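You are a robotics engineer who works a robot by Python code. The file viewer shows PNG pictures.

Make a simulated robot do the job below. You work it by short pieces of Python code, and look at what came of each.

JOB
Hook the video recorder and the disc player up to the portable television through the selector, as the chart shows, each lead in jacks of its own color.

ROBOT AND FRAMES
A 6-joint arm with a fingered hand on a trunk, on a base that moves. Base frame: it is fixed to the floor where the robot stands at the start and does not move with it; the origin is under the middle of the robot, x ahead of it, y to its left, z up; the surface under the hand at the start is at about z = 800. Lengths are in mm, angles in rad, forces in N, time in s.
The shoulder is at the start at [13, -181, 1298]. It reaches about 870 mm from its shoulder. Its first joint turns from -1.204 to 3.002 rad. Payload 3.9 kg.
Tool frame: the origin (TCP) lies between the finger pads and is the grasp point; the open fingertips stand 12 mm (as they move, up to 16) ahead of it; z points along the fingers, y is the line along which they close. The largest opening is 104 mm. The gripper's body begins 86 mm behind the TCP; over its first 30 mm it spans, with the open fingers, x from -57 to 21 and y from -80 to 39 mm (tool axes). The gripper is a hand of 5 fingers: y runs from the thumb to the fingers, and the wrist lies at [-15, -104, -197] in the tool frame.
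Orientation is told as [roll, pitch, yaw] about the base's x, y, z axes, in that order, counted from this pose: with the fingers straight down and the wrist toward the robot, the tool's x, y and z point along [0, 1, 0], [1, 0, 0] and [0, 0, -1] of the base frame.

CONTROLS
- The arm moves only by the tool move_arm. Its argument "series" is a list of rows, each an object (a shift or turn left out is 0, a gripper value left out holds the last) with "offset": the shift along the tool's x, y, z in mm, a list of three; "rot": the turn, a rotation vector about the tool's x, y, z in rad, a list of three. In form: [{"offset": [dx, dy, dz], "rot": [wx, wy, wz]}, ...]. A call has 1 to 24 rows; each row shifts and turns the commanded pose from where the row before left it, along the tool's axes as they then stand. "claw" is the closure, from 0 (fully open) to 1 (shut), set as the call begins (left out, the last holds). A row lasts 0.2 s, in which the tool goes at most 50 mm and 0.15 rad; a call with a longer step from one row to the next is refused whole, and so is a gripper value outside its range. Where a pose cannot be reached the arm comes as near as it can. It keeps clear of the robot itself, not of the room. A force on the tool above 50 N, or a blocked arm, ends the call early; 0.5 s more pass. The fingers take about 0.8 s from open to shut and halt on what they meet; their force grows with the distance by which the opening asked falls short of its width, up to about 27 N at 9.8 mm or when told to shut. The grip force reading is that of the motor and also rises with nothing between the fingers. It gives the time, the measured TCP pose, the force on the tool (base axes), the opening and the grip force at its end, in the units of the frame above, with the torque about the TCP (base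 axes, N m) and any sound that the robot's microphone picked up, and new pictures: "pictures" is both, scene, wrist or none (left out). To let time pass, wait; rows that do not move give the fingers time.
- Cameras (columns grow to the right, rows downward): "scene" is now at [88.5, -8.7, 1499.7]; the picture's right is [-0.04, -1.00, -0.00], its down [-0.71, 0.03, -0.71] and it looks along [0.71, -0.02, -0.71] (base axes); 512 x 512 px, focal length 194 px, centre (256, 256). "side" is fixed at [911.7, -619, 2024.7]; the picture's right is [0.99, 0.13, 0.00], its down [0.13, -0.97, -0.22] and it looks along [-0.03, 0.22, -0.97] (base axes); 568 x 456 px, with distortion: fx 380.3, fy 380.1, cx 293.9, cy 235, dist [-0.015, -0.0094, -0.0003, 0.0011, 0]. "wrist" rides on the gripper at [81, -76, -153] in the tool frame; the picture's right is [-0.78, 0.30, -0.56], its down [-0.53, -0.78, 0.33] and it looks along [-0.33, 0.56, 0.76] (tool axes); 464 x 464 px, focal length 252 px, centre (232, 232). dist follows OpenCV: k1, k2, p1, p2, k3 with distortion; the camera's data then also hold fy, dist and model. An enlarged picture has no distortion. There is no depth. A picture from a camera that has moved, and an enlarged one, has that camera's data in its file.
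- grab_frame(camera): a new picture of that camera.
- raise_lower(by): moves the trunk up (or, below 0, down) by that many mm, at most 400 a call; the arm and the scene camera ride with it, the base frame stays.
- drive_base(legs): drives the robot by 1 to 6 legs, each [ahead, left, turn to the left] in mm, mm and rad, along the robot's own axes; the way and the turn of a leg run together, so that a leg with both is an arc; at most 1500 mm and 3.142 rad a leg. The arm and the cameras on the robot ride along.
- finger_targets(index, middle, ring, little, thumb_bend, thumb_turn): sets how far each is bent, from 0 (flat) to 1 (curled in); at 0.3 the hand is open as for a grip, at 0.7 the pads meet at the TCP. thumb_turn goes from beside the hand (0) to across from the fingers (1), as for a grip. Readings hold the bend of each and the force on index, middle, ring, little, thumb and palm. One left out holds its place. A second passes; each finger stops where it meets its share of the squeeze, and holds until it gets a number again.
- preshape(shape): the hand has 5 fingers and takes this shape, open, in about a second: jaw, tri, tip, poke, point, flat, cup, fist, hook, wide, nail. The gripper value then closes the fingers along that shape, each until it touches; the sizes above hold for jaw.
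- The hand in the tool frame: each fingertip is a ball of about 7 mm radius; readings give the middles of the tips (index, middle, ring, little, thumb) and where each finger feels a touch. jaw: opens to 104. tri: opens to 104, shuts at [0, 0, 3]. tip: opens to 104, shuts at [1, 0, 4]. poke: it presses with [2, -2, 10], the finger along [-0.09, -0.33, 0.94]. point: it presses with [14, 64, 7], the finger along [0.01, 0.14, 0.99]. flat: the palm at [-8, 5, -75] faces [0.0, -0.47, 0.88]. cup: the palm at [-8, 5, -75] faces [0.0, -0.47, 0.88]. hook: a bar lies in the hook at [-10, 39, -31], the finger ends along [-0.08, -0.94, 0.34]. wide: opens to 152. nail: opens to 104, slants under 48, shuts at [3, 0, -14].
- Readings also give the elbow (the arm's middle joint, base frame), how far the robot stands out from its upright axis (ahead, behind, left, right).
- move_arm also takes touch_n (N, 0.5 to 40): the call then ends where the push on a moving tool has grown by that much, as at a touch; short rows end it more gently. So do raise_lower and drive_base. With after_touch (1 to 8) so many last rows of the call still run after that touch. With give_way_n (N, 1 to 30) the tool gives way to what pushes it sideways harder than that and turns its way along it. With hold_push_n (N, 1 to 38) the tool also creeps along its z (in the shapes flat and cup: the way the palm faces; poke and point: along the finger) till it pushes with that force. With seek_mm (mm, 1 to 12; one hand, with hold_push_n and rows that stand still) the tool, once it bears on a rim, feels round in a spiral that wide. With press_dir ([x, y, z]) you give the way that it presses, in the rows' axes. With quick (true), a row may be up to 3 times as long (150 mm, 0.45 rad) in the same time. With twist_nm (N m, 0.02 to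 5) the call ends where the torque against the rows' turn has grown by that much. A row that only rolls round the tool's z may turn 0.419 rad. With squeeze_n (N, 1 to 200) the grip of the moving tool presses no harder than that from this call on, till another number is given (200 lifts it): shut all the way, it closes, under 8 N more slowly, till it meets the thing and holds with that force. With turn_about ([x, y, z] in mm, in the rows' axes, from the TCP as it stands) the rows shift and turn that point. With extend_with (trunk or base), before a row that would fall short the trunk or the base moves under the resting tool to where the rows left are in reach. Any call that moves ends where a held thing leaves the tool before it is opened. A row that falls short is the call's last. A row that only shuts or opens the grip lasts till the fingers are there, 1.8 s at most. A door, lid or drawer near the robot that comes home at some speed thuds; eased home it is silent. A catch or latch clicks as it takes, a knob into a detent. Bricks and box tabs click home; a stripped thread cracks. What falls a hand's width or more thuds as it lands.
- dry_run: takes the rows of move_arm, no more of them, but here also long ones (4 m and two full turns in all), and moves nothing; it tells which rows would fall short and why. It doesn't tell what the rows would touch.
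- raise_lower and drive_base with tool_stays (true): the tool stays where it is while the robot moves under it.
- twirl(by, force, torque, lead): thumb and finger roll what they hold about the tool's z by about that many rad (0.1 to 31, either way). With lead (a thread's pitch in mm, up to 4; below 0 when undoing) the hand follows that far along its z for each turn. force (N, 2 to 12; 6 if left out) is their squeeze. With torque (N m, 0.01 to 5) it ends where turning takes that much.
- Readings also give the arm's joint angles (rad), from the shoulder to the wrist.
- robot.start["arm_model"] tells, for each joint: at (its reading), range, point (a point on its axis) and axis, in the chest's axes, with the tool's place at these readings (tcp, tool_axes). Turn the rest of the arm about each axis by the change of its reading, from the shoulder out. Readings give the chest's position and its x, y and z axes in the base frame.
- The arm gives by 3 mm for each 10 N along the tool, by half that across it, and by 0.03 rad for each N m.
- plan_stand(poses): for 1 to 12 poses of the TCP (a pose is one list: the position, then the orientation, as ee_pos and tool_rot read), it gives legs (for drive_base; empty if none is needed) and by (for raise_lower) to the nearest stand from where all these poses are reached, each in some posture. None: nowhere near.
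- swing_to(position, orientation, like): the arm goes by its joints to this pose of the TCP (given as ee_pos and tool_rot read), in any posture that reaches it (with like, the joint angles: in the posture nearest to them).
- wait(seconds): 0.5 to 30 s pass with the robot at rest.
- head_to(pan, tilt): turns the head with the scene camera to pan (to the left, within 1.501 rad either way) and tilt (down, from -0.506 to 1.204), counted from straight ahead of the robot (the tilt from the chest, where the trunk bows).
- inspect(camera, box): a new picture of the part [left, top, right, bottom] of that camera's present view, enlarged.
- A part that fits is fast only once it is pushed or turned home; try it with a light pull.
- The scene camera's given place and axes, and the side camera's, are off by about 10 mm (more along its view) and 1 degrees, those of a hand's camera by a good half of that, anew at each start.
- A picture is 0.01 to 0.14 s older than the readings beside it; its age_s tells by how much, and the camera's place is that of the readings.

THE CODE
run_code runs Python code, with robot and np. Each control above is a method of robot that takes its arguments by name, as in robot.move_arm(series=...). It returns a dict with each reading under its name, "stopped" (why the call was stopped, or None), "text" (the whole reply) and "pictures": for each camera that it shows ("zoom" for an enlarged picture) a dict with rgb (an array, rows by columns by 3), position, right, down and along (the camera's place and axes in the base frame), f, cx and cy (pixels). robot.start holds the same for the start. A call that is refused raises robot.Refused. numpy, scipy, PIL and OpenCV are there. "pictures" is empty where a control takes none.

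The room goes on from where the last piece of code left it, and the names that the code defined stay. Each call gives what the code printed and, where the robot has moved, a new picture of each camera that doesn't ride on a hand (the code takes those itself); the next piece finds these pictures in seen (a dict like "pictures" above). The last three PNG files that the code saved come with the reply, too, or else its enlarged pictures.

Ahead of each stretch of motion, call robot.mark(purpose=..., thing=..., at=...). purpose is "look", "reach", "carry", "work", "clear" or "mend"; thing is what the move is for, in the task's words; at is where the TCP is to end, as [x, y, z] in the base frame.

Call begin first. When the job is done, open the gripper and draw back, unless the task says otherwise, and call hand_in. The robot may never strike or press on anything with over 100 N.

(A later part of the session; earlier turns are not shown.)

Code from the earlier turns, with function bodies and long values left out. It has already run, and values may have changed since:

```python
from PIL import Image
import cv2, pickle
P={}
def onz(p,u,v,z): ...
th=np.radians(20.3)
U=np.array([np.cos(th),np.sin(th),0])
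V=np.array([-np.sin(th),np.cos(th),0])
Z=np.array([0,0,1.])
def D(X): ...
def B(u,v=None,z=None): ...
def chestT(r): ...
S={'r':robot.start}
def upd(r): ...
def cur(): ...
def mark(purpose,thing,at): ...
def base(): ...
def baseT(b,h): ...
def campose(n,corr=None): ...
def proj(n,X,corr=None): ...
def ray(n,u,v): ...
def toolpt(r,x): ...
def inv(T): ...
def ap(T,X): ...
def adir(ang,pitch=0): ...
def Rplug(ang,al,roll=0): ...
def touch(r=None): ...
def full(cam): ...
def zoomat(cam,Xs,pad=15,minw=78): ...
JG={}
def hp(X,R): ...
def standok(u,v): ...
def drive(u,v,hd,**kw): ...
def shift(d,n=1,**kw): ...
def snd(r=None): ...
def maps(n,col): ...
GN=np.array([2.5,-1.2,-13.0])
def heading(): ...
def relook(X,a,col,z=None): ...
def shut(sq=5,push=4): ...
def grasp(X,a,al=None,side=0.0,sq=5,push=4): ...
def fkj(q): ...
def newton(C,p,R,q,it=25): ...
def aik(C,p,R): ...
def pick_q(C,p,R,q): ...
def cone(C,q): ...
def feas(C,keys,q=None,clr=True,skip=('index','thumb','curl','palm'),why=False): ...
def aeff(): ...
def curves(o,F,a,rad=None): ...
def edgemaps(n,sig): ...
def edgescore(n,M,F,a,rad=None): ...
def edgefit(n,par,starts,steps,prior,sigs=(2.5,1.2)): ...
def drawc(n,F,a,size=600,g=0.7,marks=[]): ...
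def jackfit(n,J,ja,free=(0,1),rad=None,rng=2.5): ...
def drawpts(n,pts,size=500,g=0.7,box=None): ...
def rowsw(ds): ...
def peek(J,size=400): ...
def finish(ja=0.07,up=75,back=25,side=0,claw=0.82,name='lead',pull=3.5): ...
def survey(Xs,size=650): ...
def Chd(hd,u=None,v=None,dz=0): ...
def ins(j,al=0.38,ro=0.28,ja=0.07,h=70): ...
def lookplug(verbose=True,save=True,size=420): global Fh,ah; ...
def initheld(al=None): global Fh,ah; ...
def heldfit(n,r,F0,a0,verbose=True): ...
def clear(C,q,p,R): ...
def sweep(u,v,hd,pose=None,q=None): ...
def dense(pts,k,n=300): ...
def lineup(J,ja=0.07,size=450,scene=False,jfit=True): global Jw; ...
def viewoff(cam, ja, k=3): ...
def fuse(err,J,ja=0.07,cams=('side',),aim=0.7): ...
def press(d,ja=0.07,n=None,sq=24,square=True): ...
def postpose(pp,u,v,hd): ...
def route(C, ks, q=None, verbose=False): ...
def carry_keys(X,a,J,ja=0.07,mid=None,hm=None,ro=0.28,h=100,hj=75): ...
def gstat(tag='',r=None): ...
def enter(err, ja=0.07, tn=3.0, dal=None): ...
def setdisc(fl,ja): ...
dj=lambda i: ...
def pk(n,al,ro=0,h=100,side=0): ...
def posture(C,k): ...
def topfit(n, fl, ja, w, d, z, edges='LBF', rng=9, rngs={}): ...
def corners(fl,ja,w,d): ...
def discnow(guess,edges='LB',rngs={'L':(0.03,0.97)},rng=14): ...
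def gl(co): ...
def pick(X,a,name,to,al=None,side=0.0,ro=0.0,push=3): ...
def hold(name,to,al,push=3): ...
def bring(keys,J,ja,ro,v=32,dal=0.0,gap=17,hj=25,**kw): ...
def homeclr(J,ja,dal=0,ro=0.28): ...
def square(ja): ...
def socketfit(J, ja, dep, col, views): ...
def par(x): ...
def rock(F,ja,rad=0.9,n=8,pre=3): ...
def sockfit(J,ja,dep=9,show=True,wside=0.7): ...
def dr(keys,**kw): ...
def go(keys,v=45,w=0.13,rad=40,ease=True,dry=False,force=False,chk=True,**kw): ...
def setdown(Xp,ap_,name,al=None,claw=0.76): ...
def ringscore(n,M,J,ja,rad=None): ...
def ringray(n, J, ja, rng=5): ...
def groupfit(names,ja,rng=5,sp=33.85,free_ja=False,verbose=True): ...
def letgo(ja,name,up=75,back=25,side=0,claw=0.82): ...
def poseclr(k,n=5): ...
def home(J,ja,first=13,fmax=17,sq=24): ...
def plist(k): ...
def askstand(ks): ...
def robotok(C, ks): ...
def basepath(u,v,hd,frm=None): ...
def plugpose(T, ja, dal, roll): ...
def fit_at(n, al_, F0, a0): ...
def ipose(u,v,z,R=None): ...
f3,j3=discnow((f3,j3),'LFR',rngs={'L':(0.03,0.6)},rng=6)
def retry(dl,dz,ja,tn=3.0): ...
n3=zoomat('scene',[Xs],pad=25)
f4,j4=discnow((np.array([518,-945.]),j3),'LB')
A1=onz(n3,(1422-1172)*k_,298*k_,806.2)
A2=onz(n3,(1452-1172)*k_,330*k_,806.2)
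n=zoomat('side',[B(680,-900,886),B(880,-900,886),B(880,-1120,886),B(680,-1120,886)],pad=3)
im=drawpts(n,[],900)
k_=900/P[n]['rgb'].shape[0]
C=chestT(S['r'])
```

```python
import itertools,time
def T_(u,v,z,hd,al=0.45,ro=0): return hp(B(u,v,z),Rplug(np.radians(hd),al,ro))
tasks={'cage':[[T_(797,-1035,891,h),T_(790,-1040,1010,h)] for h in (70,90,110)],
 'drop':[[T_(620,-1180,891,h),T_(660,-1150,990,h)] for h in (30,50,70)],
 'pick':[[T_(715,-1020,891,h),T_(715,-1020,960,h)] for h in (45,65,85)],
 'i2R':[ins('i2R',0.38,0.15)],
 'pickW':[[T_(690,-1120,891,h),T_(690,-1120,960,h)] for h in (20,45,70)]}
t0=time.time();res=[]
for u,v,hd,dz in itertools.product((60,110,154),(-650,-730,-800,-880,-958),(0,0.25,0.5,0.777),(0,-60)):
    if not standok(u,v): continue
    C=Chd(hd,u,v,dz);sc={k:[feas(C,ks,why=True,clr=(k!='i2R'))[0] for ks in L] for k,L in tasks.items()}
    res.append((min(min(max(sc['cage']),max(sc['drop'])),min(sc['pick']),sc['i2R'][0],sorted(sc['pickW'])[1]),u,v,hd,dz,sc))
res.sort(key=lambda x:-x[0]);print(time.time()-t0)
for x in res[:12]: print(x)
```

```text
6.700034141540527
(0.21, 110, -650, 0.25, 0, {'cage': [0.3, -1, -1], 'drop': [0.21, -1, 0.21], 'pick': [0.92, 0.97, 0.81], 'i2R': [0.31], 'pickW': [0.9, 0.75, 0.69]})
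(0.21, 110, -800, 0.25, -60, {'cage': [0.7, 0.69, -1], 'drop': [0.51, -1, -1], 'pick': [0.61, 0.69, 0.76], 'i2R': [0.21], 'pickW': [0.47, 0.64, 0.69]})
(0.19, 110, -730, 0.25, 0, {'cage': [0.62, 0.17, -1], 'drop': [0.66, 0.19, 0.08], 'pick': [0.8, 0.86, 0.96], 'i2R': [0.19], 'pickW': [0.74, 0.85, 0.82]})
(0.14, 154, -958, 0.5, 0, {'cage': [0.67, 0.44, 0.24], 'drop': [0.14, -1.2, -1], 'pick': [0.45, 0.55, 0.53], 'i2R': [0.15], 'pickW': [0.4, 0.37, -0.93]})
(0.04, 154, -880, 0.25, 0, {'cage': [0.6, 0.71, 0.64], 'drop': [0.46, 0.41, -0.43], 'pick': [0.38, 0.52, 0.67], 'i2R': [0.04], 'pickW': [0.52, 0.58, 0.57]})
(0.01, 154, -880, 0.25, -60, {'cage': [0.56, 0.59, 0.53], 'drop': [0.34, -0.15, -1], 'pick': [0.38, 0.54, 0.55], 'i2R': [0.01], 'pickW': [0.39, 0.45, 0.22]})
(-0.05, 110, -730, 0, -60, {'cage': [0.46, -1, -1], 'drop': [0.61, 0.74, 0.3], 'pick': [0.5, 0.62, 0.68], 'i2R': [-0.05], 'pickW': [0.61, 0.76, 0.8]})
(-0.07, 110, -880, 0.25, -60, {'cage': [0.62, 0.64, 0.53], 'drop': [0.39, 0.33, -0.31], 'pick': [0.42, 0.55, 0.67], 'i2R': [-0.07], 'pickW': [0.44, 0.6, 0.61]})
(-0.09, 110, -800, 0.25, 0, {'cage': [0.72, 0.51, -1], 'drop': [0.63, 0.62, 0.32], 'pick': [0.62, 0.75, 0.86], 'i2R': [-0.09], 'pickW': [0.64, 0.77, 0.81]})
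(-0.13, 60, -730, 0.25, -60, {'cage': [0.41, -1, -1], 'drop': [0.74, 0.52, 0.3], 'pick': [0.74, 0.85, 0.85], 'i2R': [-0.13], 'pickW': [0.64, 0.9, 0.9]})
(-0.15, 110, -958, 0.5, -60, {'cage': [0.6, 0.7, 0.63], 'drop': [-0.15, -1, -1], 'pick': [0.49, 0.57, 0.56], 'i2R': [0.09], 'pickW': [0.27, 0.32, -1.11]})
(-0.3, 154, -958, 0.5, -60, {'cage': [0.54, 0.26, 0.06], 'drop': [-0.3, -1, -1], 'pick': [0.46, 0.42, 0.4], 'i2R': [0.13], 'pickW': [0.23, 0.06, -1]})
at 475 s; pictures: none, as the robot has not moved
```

```python
PT=np.array([14,64,2.])
def T_pt(X,hd,al=0.3,ro=0):
    R=Rplug(np.radians(hd),al,ro);return X-R@PT,R
JG['dYf']=B(508,-957,839.4);JG['dRf']=JG['dYf']+adir(0.07-np.pi/2)*67.7
t0=time.time();res=[]
for u,v,hd,dz in itertools.product((90,120,154),(-700,-760,-820,-880),(0.15,0.25,0.35,0.45),(15,-30,-70)):
    if not standok(u,v): continue
    C=Chd(hd,u,v,dz);sc={k:[feas(C,ks,why=True,clr=(k!='i2R'))[0] for ks in L] for k,L in tasks.items()}
    sc['why']=feas(C,tasks['i2R'][0],why=True,clr=False)[1]
    sc['hook']=[feas(C,[T_pt(B(660,-1315,878),h),T_pt(B(660,-1260,878),h)],why=True,clr=False)[0] for h in (0,20)]
    sc['d']=[feas(C,ins(j,0.38,0.2),why=True,clr=False)[0] for j in ('dYf','dRf')]
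    res.append((min(max(sc['cage']),max(sc['drop']),min(sc['pick']),sc['i2R'][0],sorted(sc['pickW'])[1]),u,v,hd,dz,sc))
res.sort(key=lambda x:-x[0]);print(time.time()-t0)
for x in res[:14]: print(x)
```

```text
8.216766119003296
(0.3, 90, -760, 0.25, -70, {'cage': [0.74, 0.51, -1], 'drop': [0.59, -1, -1], 'pick': [0.64, 0.77, 0.83], 'i2R': [0.3], 'pickW': [0.52, 0.74, 0.76], 'why': 'lim', 'hook': [0.43, 0.67], 'd': [0.18, 0.15]})
(0.3, 120, -700, 0.15, -30, {'cage': [0.6, -1, -1], 'drop': [0.73, 0.53, 0.3], 'pick': [0.77, 0.86, 0.88], 'i2R': [0.3], 'pickW': [0.7, 0.86, 0.94], 'why': 'lim', 'hook': [0.63, 0.86], 'd': [0.24, 0.22]})
(0.29, 120, -700, 0.15, -70, {'cage': [0.73, 0.4, -1], 'drop': [0.59, 0.0, 0.16], 'pick': [0.68, 0.79, 0.81], 'i2R': [0.29], 'pickW': [0.6, 0.78, 0.83], 'why': 'lim', 'hook': [0.52, 0.77], 'd': [0.14, 0.1]})
(0.28, 120, -760, 0.25, -30, {'cage': [0.81, 0.64, -1], 'drop': [0.47, -1, -1], 'pick': [0.72, 0.73, 0.81], 'i2R': [0.28], 'pickW': [0.6, 0.7, 0.68], 'why': 'lim', 'hook': [0.5, 0.76], 'd': [0.14, 0.18]})
(0.26, 120, -700, 0.25, 15, {'cage': [0.55, -1, -1], 'drop': [0.5, -1, 0.02], 'pick': [0.86, 0.89, 0.95], 'i2R': [0.26], 'pickW': [0.82, 0.9, 0.75], 'why': 'lim', 'hook': [0.73, 0.89], 'd': [0.31, 0.3]})
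(0.23, 90, -700, 0.15, -70, {'cage': [0.49, -1, -1], 'drop': [0.71, 0.69, 0.3], 'pick': [0.71, 0.8, 0.78], 'i2R': [0.23], 'pickW': [0.63, 0.86, 0.96], 'why': 'lim', 'hook': [0.57, 0.77], 'd': [0.22, 0.19]})
(0.22, 90, -700, 0.25, -30, {'cage': [0.49, -1, -1], 'drop': [0.5, -1, 0.05], 'pick': [0.83, 0.91, 0.94], 'i2R': [0.22], 'pickW': [0.73, 0.9, 0.77], 'why': 'lim', 'hook': [0.65, 0.83], 'd': [0.25, 0.22]})
(0.18, 120, -760, 0.15, -30, {'cage': [0.73, 0.47, -1], 'drop': [0.64, 0.64, 0.3], 'pick': [0.61, 0.75, 0.81], 'i2R': [0.18], 'pickW': [0.62, 0.77, 0.84], 'why': 'lim', 'hook': [0.54, 0.74], 'd': [0.03, 0.24]})
(0.17, 120, -760, 0.15, -70, {'cage': [0.68, 0.63, -1], 'drop': [0.57, 0.53, 0.31], 'pick': [0.61, 0.7, 0.73], 'i2R': [0.17], 'pickW': [0.51, 0.7, 0.77], 'why': 'lim', 'hook': [0.43, 0.63], 'd': [-1, 0.15]})
(0.17, 120, -820, 0.25, -30, {'cage': [0.74, 0.73, 0.33], 'drop': [0.52, 0.26, -1], 'pick': [0.58, 0.7, 0.76], 'i2R': [0.17], 'pickW': [0.53, 0.65, 0.68], 'why': 'lim', 'hook': [0.42, 0.63], 'd': [-1, 0.19]})
(0.16, 120, -820, 0.25, -70, {'cage': [0.64, 0.65, 0.54], 'drop': [0.44, -1, -1], 'pick': [0.56, 0.63, 0.69], 'i2R': [0.16], 'pickW': [0.42, 0.57, 0.49], 'why': 'lim', 'hook': [0.31, 0.53], 'd': [-1, 0.15]})
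(0.15, 120, -880, 0.35, -30, {'cage': [0.71, 0.74, 0.66], 'drop': [0.43, -0.54, -1], 'pick': [0.53, 0.64, 0.66], 'i2R': [0.15], 'pickW': [0.45, 0.56, 0.01], 'why': 'lim', 'hook': [0.31, 0.52], 'd': [-1, -1]})
(0.15, 120, -880, 0.35, -70, {'cage': [0.61, 0.66, 0.58], 'drop': [0.23, -1, -1], 'pick': [0.51, 0.57, 0.59], 'i2R': [0.15], 'pickW': [0.33, 0.47, -0.36], 'why': 'lim', 'hook': [0.2, 0.41], 'd': [-1, -1]})
(0.14, 154, -880, 0.35, 15, {'cage': [0.72, 0.82, 0.75], 'drop': [0.42, -0.41, -1], 'pick': [0.5, 0.62, 0.63], 'i2R': [0.14], 'pickW': [0.55, 0.55, 0.03], 'why': 'lim', 'hook': [0.41, 0.64], 'd': [-1, -1]})
at 475 s; pictures: none, as the robot has not moved
```

```python
p,R=cur();ST=(115,-740,0.22)
R1=Rplug(np.radians(45),0.45,0);k1=hp(B(715,-885,1010),R1)
print(standok(*ST[:2]),basepath(*ST))
ks=[(p+V*6+Z*8,R),(p+V*10+Z*70-U*10,R),k1]
o=go(ks,dry=True)
print(sweep(*ST,pose=k1,q=o[1][-1]))
M=baseT(B(ST[0],ST[1],0),th+ST[2])@inv(baseT(*base()));print(D(ap(M,k1[0])))
```

```text
True (239, 255)
  robot: ok
n 9 err 0 margin 0.17 maxdq 0.14 end [ 0.17  0.03  0.    1.91 -0.61 -1.62  1.54] | clear []
  min cone 0.55
(95, ('index', 'tv'), np.float64(0.0))
[ 633.18 -975.43  997.21]
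at 475 s; pictures: scene, side
```

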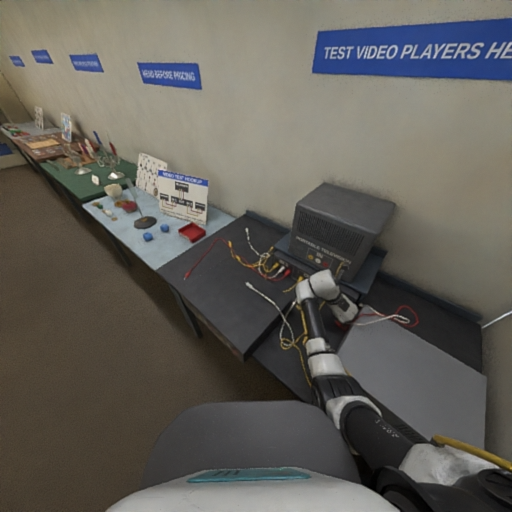

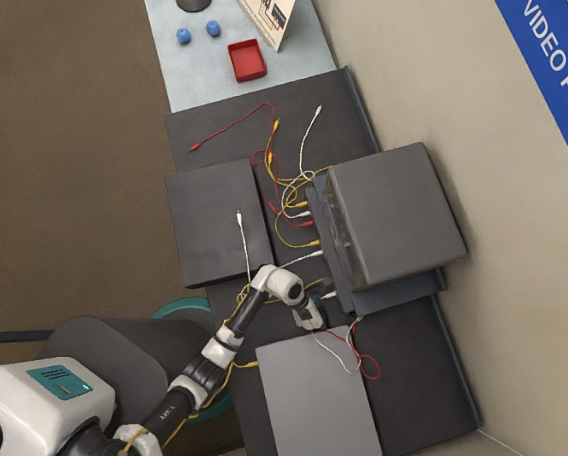

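```python
mark('mend','red lead',B(797,-1035,891))
r=go(ks,v=35,rad=20);print(r['force'],r['finger forces'],snd())
drive(*ST)
r=upd(robot.raise_lower(by=-25));print(D(toolpt(r,GN)),r['trunk travel left (down, up)'] if 'trunk travel left (down, up)' in r else '')
n=zoomat('side',[B(680,-860,886),B(880,-900,886),B(880,-1120,886),B(680,-1120,886)],pad=3)
def grid(n,us,vs,z=887,size=900,step=20):
    im=drawpts(n,[],size);k_=size/P[n]['rgb'].shape[0]
    for u in range(us[0],us[1]+1,step):
        for v in range(vs[0],vs[1]+1,step):
            x,y=proj(n,B(u,v,z)[None])[0]*k_;cv2.circle(im,(int(x),int(y)),2,(0,0,255),-1)
            if u%(2*step)==0 and v%(2*step)==0: cv2.putText(im,f'{u},{v}',(int(x)+3,int(y)-3),0,0.4,(0,0,255),1)
    Image.fromarray(im).save('a1.png');return k_
k_=grid(n,(680,880),(-1120,-880))
```

```text
[-0.5, -0.4, 0.1] [0.0, 0.0, 0.0, 0.0, 0.0, 0.0] []
base [ 111. -749.] 0.248 None
[ 634.41 -962.31  985.08] [-412.0, 45.0]
at 481 s; pictures: scene, side, a1.png
```

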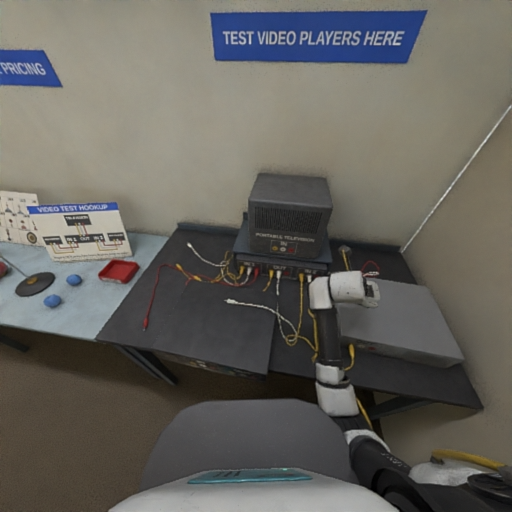

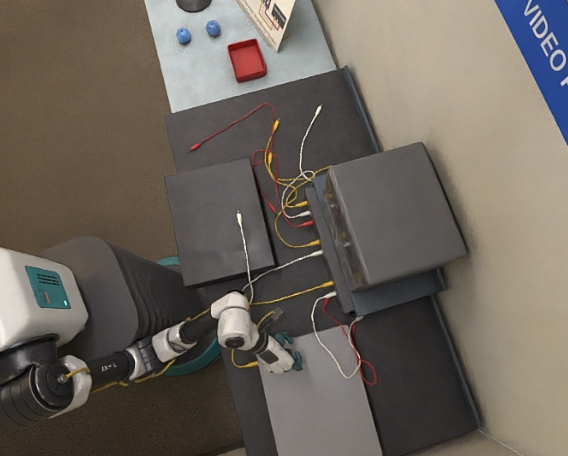

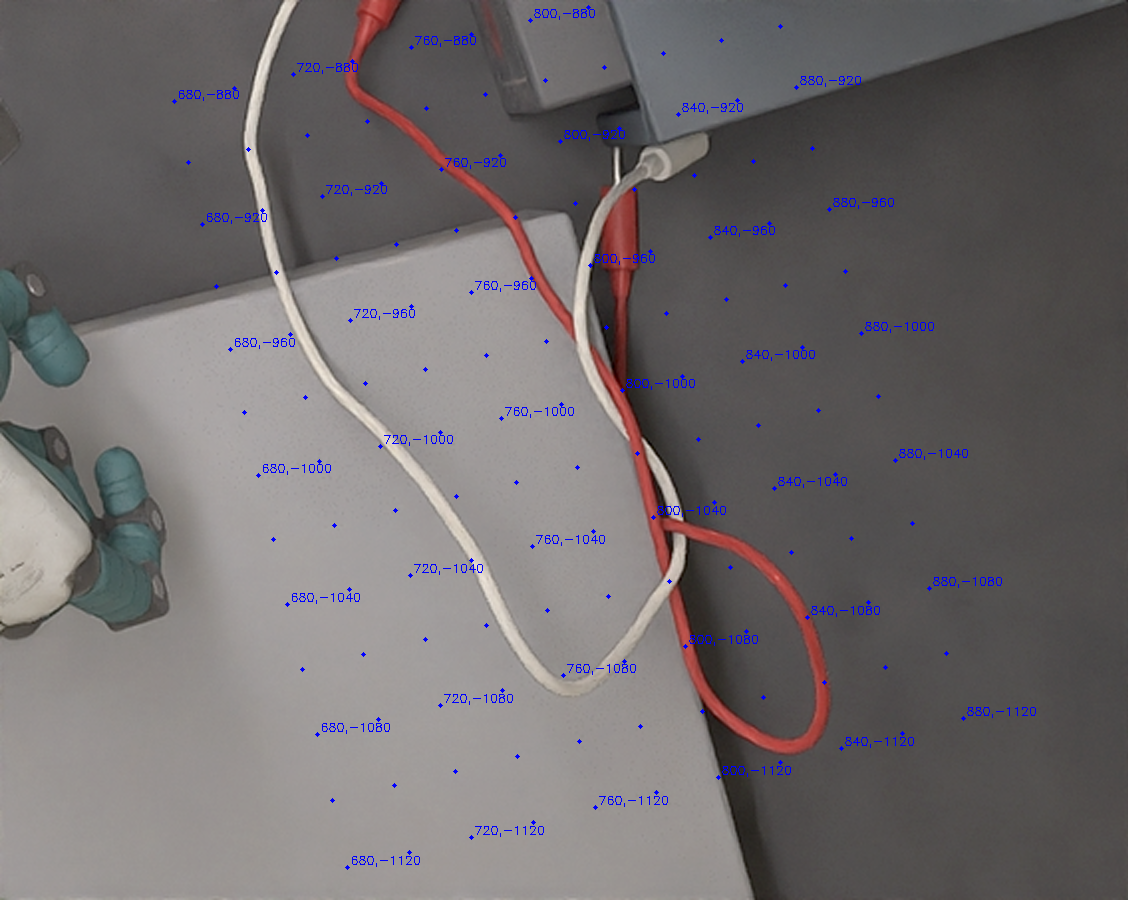

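```python
ns_=n;ks_=k_
Xc=B(798,-1018,891);hc=np.radians(75);Rc=Rplug(hc,0.45)
ks=[hp(Xc+Z*85-U*50,Rplug(np.radians(55),0.45)),hp(Xc+Z*45,Rc)]
o=go(ks,dry=True)
if dr(ks)=='ok':
    r=go(ks,v=45,claw=0.76,rad=30);print(r['force'],snd())
    nw=zoomat('wrist',[Xc,Xc+V*60,Xc-V*50],pad=30)
    im=drawpts(nw,proj(nw,[Xc]),800);Image.fromarray(im).save('a1.png');kw_=800/P[nw]['rgb'].shape[0]
```

```text
robot: ok
n 10 err 0 margin 0.42 maxdq 0.21 end [ 0.49  0.52  0.    1.25  0.61 -1.02  0.48] | clear []
  min cone 0.44
[-0.1, -0.3, -0.3] []
at 487 s; pictures: scene, side, a1.png
```

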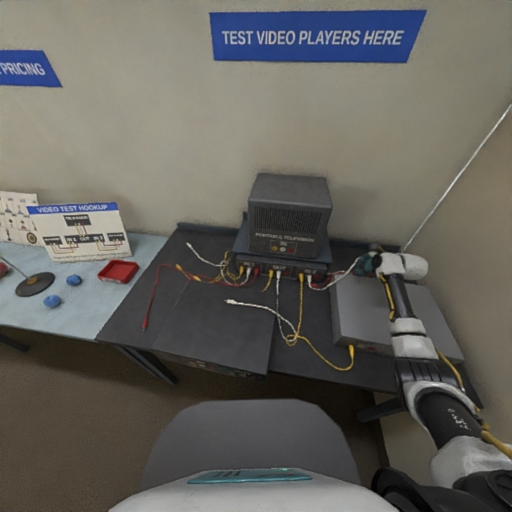

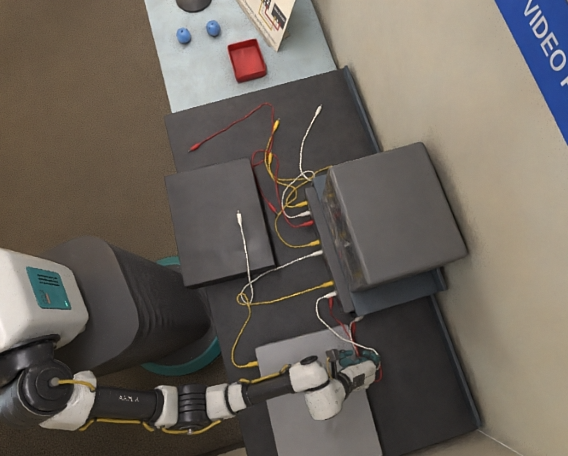

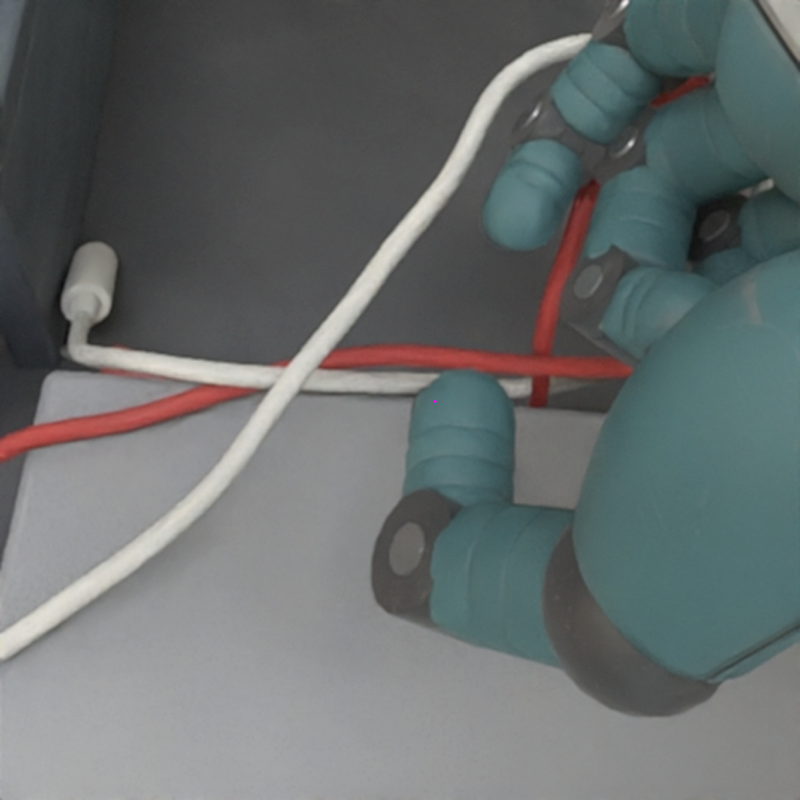

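```python
def cordpt(nA,pA,nB,polyB):
    # point on ray pA of view nA that falls on the polyline polyB of view nB
    o,d=ray(nA,*pA);ts=np.arange(60,900,0.5);X=o+ts[:,None]*d;uv=proj(nB,X);pb=np.array(polyB,float)
    pts=np.vstack([np.linspace(pb[i],pb[i+1],40) for i in range(len(pb)-1)])
    dd=np.linalg.norm(uv[:,None]-pts[None],axis=2).min(1);i=dd.argmin();return X[i],dd[i]
redS=np.array([(515,220),(535,275),(572,325),(600,365),(625,405),(643,460),(658,530),(672,600),(690,665)])/ks_
whS=np.array([(640,170),(600,215),(582,290),(585,360),(610,410),(640,440),(672,490),(682,540)])/ks_
for px in [(100,425),(200,397),(330,358),(435,355),(530,364),(620,368)]:
    X,e=cordpt(nw,np.array(px)/kw_,ns_,redS);print('red',D(X).round(1),round(e,1))
for px in [(90,355),(200,372),(330,381),(410,382),(525,388)]:
    X,e=cordpt(nw,np.array(px)/kw_,ns_,whS);print('white',D(X).round(1),round(e,1))
print(D(campose(nw)[0]))
n1=zoomat('scene',[Xc],pad=30);n2=zoomat('side',[Xc],pad=40)
Image.fromarray(np.hstack([drawpts(n1,proj(n1,[Xc]),600),drawpts(n2,proj(n2,[Xc]),600)])).save('a1.png')
```

```text
red [ 778.5 -960.1  923.1] 0.3
red [ 785.  -974.4  920.9] 0.1
red [ 792.5 -994.7  924. ] 0.1
red [  796.  -1012.8   920.9] 0.1
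red [  795.9 -1029.4   921.6] 0.2
red [  794.6 -1043.7   927.2] 0.1
white [ 809.9 -946.3  864.7] 0.2
white [ 788.7 -973.9  922.2] 0.1
white [ 787.9 -994.9  926.1] 0.2
white [  797.4 -1011.3   902.3] 0.2
white [  809.8 -1041.5   870.7] 0.1
[ 730.43 -984.96 1091.06]
at 487 s; pictures: a1.png
```

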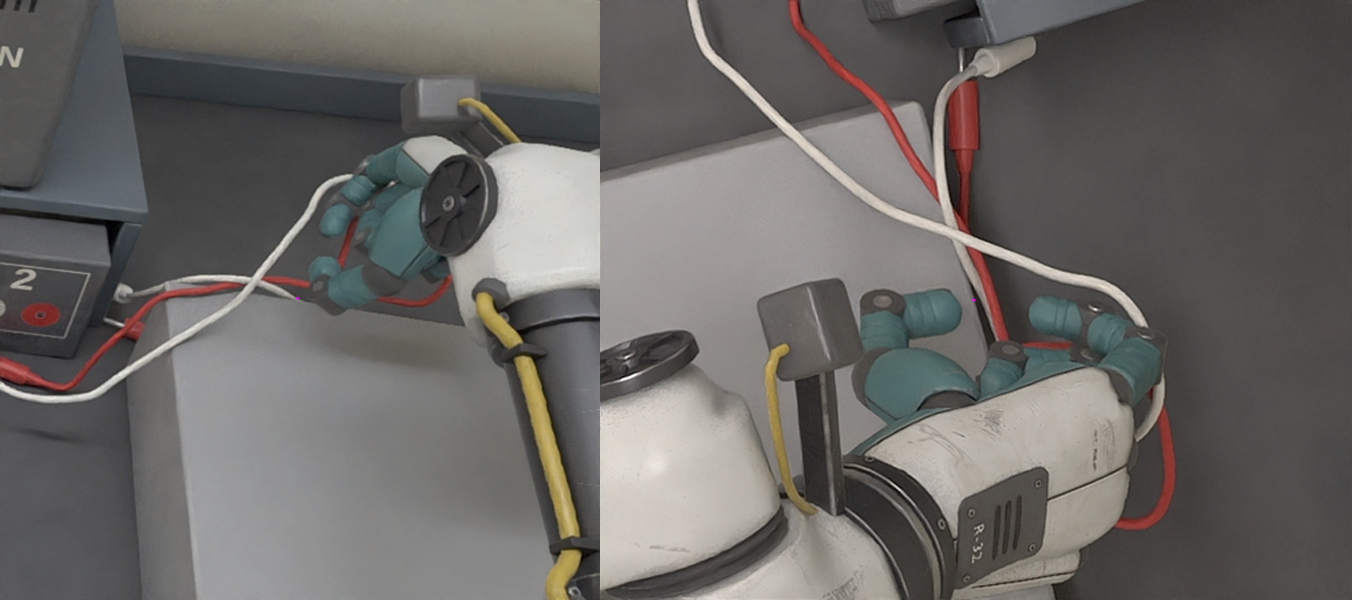

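```python
k2=600/P[n2]['rgb'].shape[0]
redS=np.array([(830,52),(880,105),(905,160),(935,195),(965,235),(985,280),(1000,335)])-[600,0];redS=redS/k2
whS=np.array([(970,70),(945,95),(937,150),(945,205),(958,250),(975,285),(990,320)])-[600,0];whS=whS/k2
for px in [(100,425),(200,397),(330,358),(435,355),(530,364)]:
    X,e=cordpt(nw,np.array(px)/kw_,n2,redS);print('red',D(X).round(1),round(e,1))
for px in [(90,355),(200,372),(330,381),(410,382),(525,388)]:
    X,e=cordpt(nw,np.array(px)/kw_,n2,whS);print('white',D(X).round(1),round(e,1))
r=S['r'];print([D(toolpt(r,np.array(t))).round() for t in r['fingertips']],r['finger_gap'])
```

```text
red [ 782.4 -958.   909.2] 0.0
red [ 790.  -973.5  905.2] 0.2
red [ 799.3 -995.7  905.7] 0.5
red [  802.1 -1015.4   905.2] 0.5
red [  800.6 -1032.6   909.4] 5.4
white [ 824.1 -939.3  824.2] 0.0
white [ 795.2 -972.6  903.3] 0.4
white [ 794.6 -996.   906.7] 0.1
white [  798.8 -1011.8   898.6] 0.3
white [  794.5 -1030.6   913.2] 16.8
[array([  818., -1023.,   936.]), array([  790., -1042.,   961.]), array([  781., -1059.,   961.]), array([  777., -1070.,   962.]), array([  781., -1013.,   937.])] 24.8
at 487 s; pictures: none, as the robot has not moved
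```

```python
Xc=B(800,-1016,894)
r=go([hp(Xc,Rc)],v=14,force=True);print(r['force'],touch(),D(toolpt(r,GN)).round(1))
r=upd(robot.move_arm(series=[{}]*3,claw=1.0,squeeze_n=10));gstat();print(r['force'])
nw=zoomat('wrist',[Xc,Xc+V*40,Xc-V*30],pad=30);n2=zoomat('side',[Xc],pad=40)
Image.fromarray(np.hstack([drawpts(nw,[],600),drawpts(n2,[],600)])).save('a1.png')
```

```text
[-0.3, 0.0, 2.0] ['touch: [-, -, -, -, [-1.7, -22.2, -7.2]]'] [  799.6 -1016.5   897.1]
 t 490.6 gap 0.0 ff 0.0 0.0 mot 0.1 tips [  3.5   4.2 -12. ] [  3.   -7.4 -14.3] [] 0.76 0.53
[-0.3, -0.2, 5.5]
at 491 s; pictures: scene, side, a1.png
```

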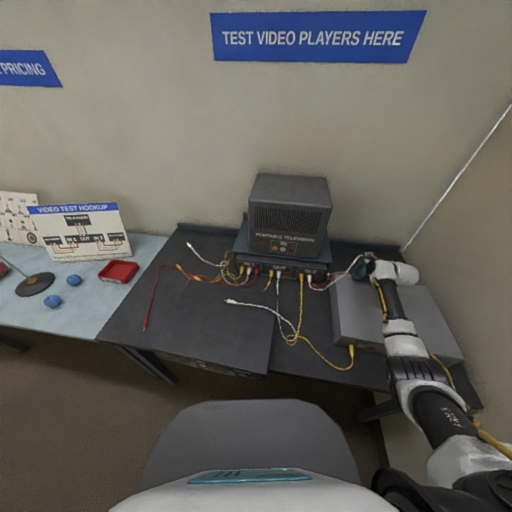

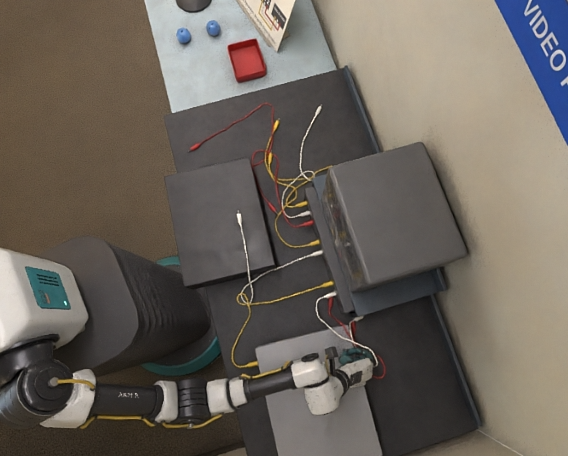

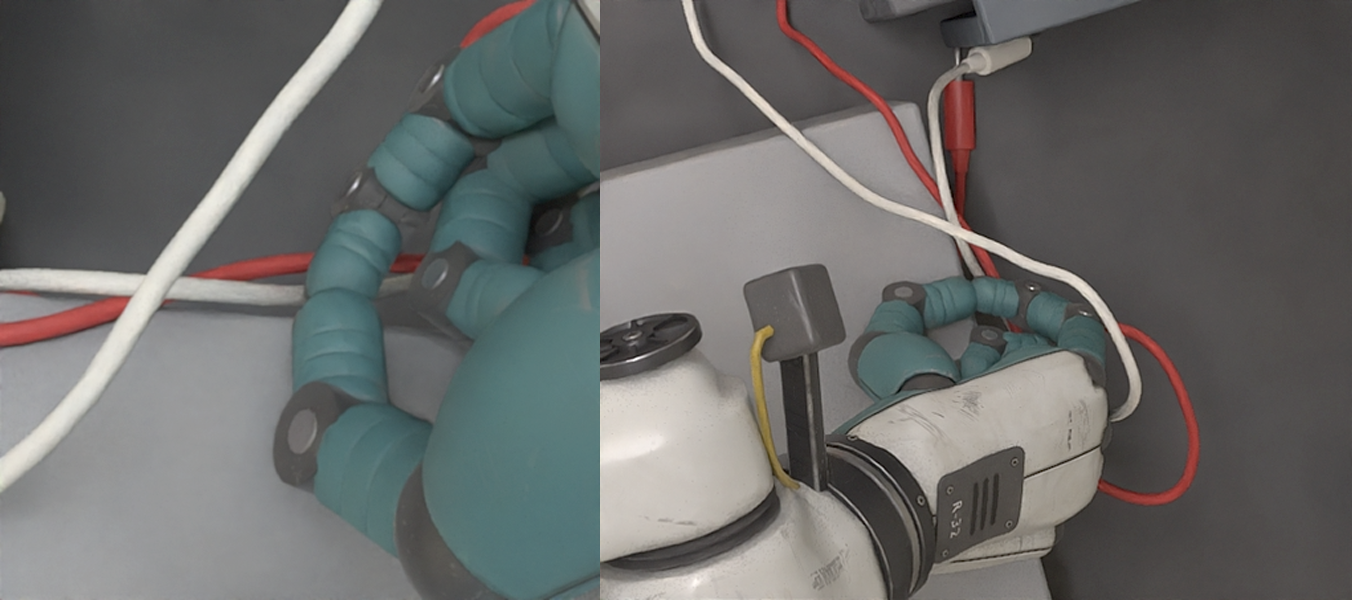

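```python
k2=600/P[n2]['rgb'].shape[0];kw_=600/P[nw]['rgb'].shape[0]
redS=(np.array([(785,30),(830,68),(880,108),(905,160),(935,195),(965,235),(990,272),(1012,325)])-[600,0])/k2
whS=(np.array([(965,68),(940,90),(935,150),(945,205),(958,245),(975,275),(1000,320)])-[600,0])/k2
w2S=(np.array([(700,45),(760,110),(830,175),(890,212),(950,230),(1010,258),(1075,280),(1120,340),(1135,395)])-[600,0])/k2
for px in [(10,333),(100,312),(220,272),(300,263),(400,263)]:
    X,e=cordpt(nw,np.array(px)/kw_,n2,redS);print('red',D(X).round(1),round(e,1))
for px in [(10,280),(100,283),(220,291),(295,295),(400,285)]:
    X,e=cordpt(nw,np.array(px)/kw_,n2,whS);print('white',D(X).round(1),round(e,1))
for px in [(10,465),(100,370),(160,285),(260,145),(360,10)]:
    X,e=cordpt(nw,np.array(px)/kw_,n2,w2S);print('loop',D(X).round(1),round(e,1))
print('edge',[D(onz(nw,*(np.array(px)/kw_),z)).round(1) for px in [(200,312),(280,317)] for z in (885,890)])
n1=zoomat('scene',[Xc],pad=22);Image.fromarray(drawpts(n1,proj(n1,[Xc]),800)).save('a1.png')
```

```text
red [ 785.3 -961.7  903.6] 0.2
red [ 792.8 -974.9  897.1] 0.2
red [ 801.6 -994.8  899.3] 0.1
red [  807.8 -1010.    893.5] 0.2
red [  811.7 -1030.4   890.3] 0.4
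white [ 800.8 -957.5  888.1] 0.3
white [ 796.8 -974.4  900.4] 0.1
white [ 797.2 -994.9  901.2] 0.1
white [  802.2 -1009.6   891.4] 0.3
white [  806.  -1029.6   892.5] 5.0
loop [ 762.1 -967.3  916.5] 0.1
loop [ 773.2 -977.8  926. ] 0.1
loop [ 785.4 -984.4  928.4] 0.2
loop [ 801.8 -995.8  942.2] 0.3
loop [  820.2 -1007.8   952.4] 0.3
edge [array([ 799.6, -992.7,  885. ]), array([ 797.6, -992.4,  890. ]), array([  800.2, -1007.9,   885. ]), array([  798.2, -1007.2,   890. ])]
at 492 s; pictures: a1.png
```

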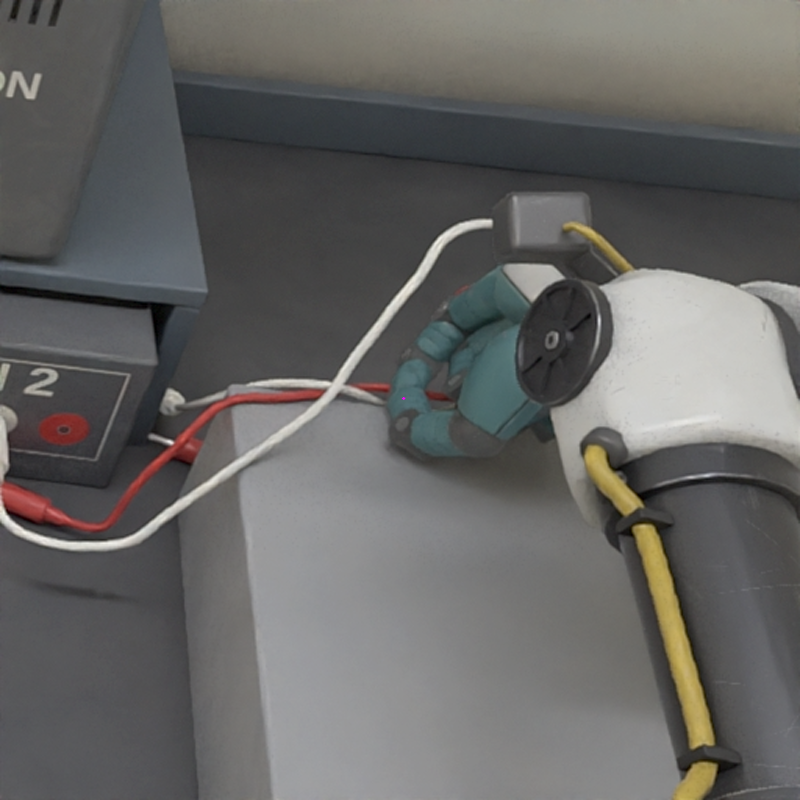

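```python
Xc=B(795,-984,897)
mark('mend','red and white leads',Xc)
p,R=cur()
r=go([(p+Z*14,R),hp(Xc+Z*14,Rc)],v=10,rad=4,claw=0.76,force=True)
nw=zoomat('wrist',[Xc,Xc+V*30,Xc-V*20],pad=30);a=drawpts(nw,proj(nw,[Xc]),600);print(r['finger_gap'],r['force'])
n2=zoomat('side',[Xc],pad=30)
Image.fromarray(np.hstack([a,drawpts(n2,proj(n2,[Xc]),600)])).save('a1.png')
```

```text
25.2 [-0.2, -0.3, -0.6]
at 493 s; pictures: scene, side, a1.png
```

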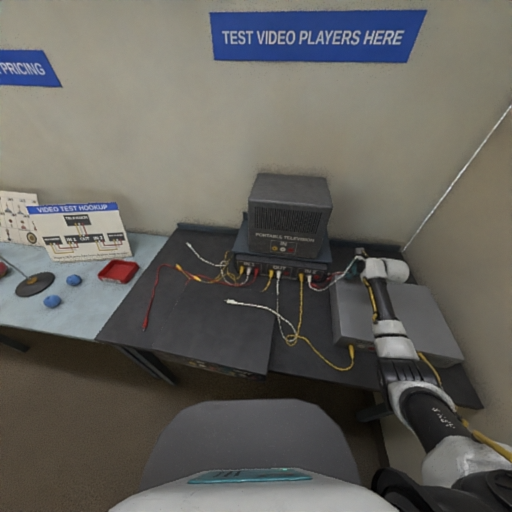

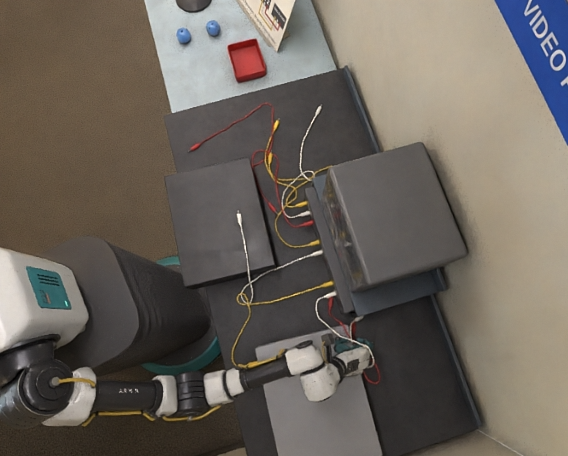

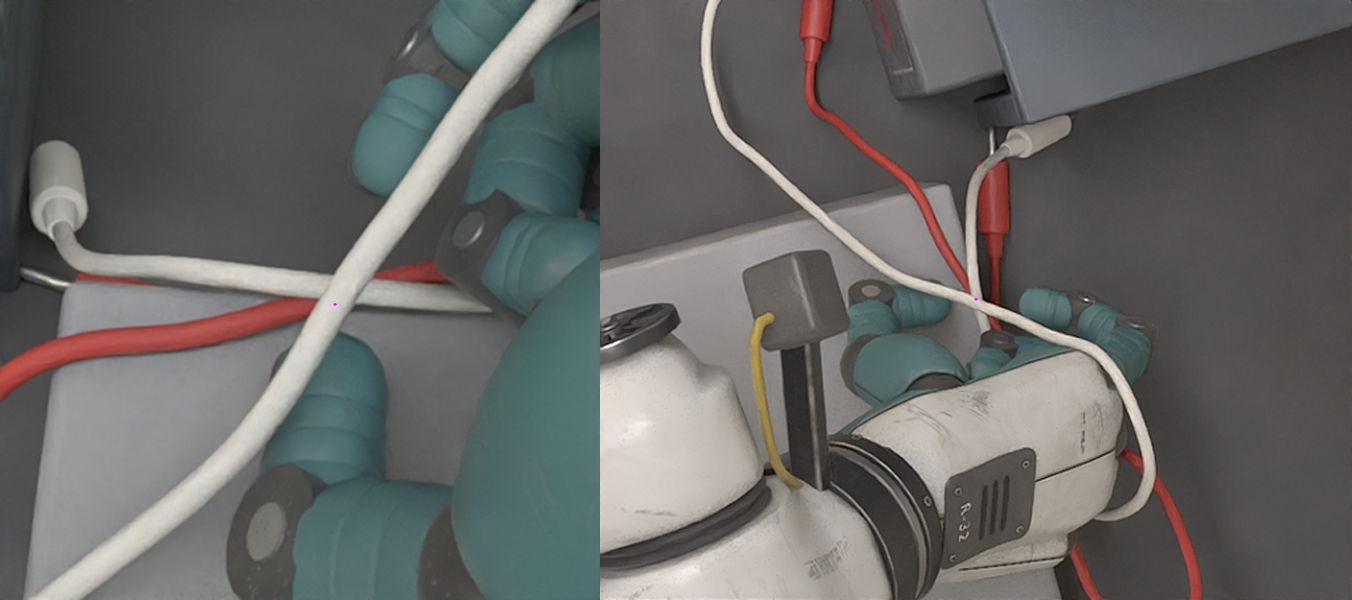

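```python
Xc=B(793.5,-984,896)
r=go([hp(Xc,Rc)],v=10,force=True)
r=upd(robot.move_arm(series=[{}]*4,claw=1.0,hold_push_n=3,squeeze_n=10,press_dir=[float(x) for x in cur()[1].T@(-Z)]));gstat();print(r['force'],D(toolpt(r,GN)).round(1))
nw=zoomat('wrist',[Xc,Xc+V*30,Xc-V*20],pad=30);a=drawpts(nw,[],600)
n2=zoomat('side',[Xc],pad=20)
Image.fromarray(np.hstack([a,drawpts(n2,[],600)])).save('a1.png')
```

```text
t 496.0 gap 0.2 ff 0.0 0.7 mot 6.8 tips [  7.    4.6 -12.9] [  2.4 -10.2 -15.7] ['touch: [-, -, -, -, [-1.2, -7.4, -6.7]]'] 0.76 0.5
[0.7, 0.2, 2.0] [ 792.9 -984.4  896.1]
at 496 s; pictures: scene, side, a1.png
```

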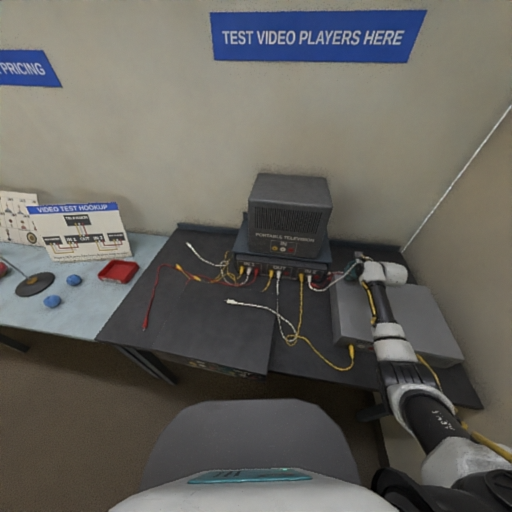

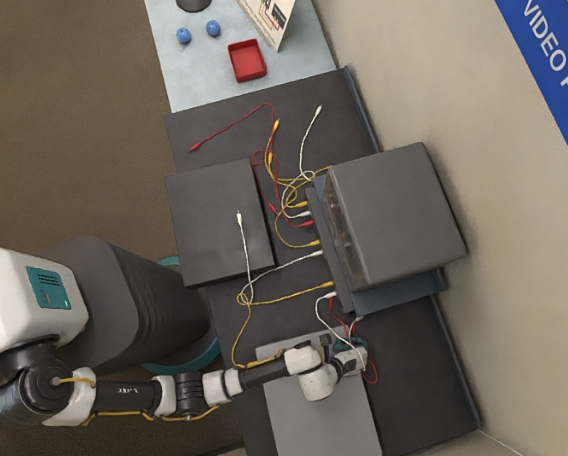

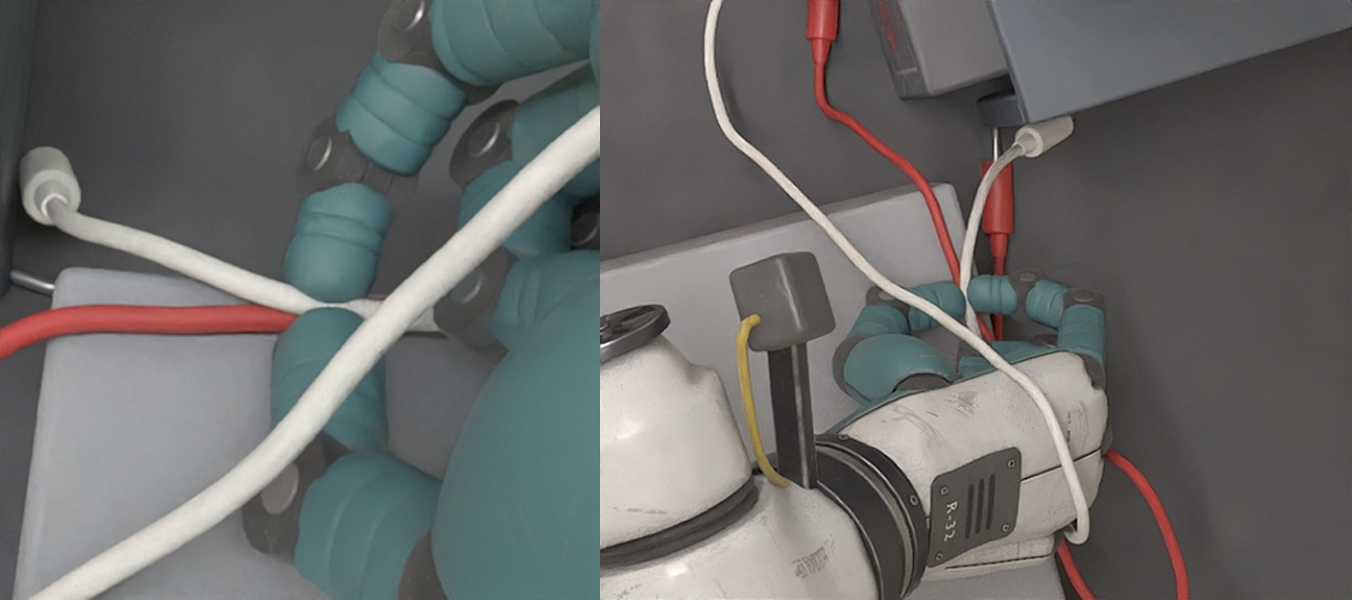

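```python
mark('mend','red and white leads',B(650,-1215,900))
r=shift(Z*35-U*8,4);gstat();print(r['force'])
g=toolpt(r,GN)
nw=zoomat('wrist',[g,g+V*40,g-V*20],pad=50);a=drawpts(nw,[],600)
n2=zoomat('scene',[g],pad=25)
Image.fromarray(np.hstack([a,drawpts(n2,[],600)])).save('a1.png')
```

```text
t 497.4 gap 0.2 ff 0.0 0.0 mot 4.7 tips [  5.6   4.1 -13.1] [  2.5 -11.  -15.2] [] 0.76 0.5
[0.1, -0.1, -0.3]
at 498 s; pictures: scene, side, a1.png
```

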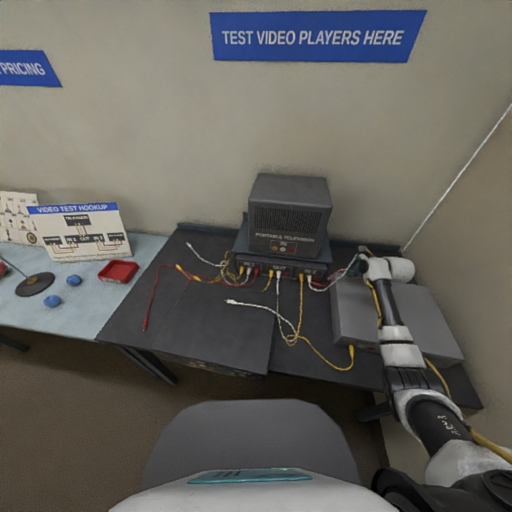

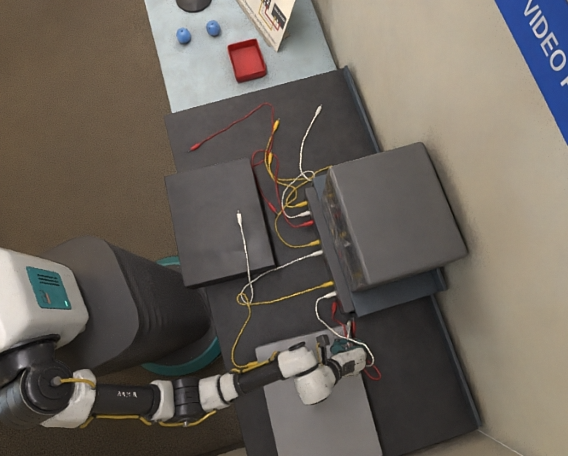

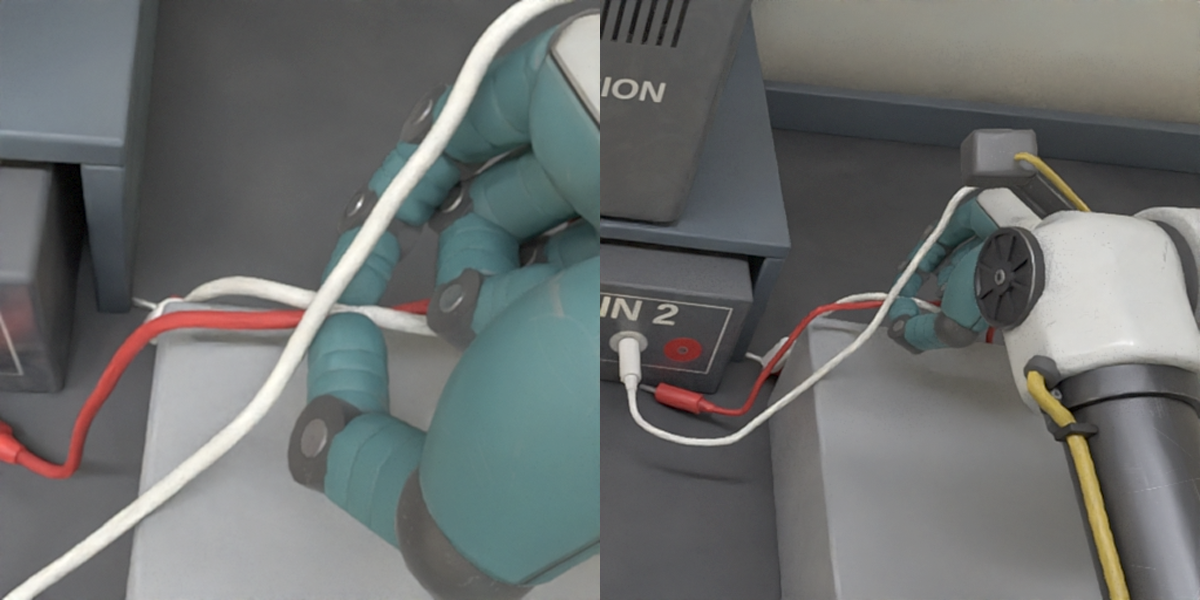

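```python
ks=[T_(780,-990,1015,70),T_(735,-1075,1015,55)]
ks2=[T_(690,-1140,970,45),T_(660,-1185,905,40)]
o=go(ks+ks2,dry=True)
if dr(ks+ks2)=='ok':
    r=go(ks,v=25,rad=30);print(r['force'],snd(),r['finger_gap'])
    g=toolpt(r,GN)
    nw=full('wrist');n2=zoomat('side',[g,B(780,-900,850),B(850,-1100,850)],pad=25)
    Image.fromarray(np.hstack([drawpts(nw,[],600),drawpts(n2,[],600)])).save('a1.png')
```

```text
robot: ok
n 9 err 0 margin 0.75 maxdq 0.19 end [-0.26  0.95  0.    1.63  0.3  -0.78  1.65] | clear [('curl-disc', 15, 8), ('thumb-disc', 17, 8), ('index-disc', 18, 8)]
  min cone 0.29
[1.1, -0.2, -1.0] [] 0.2
at 500 s; pictures: scene, side, a1.png
```

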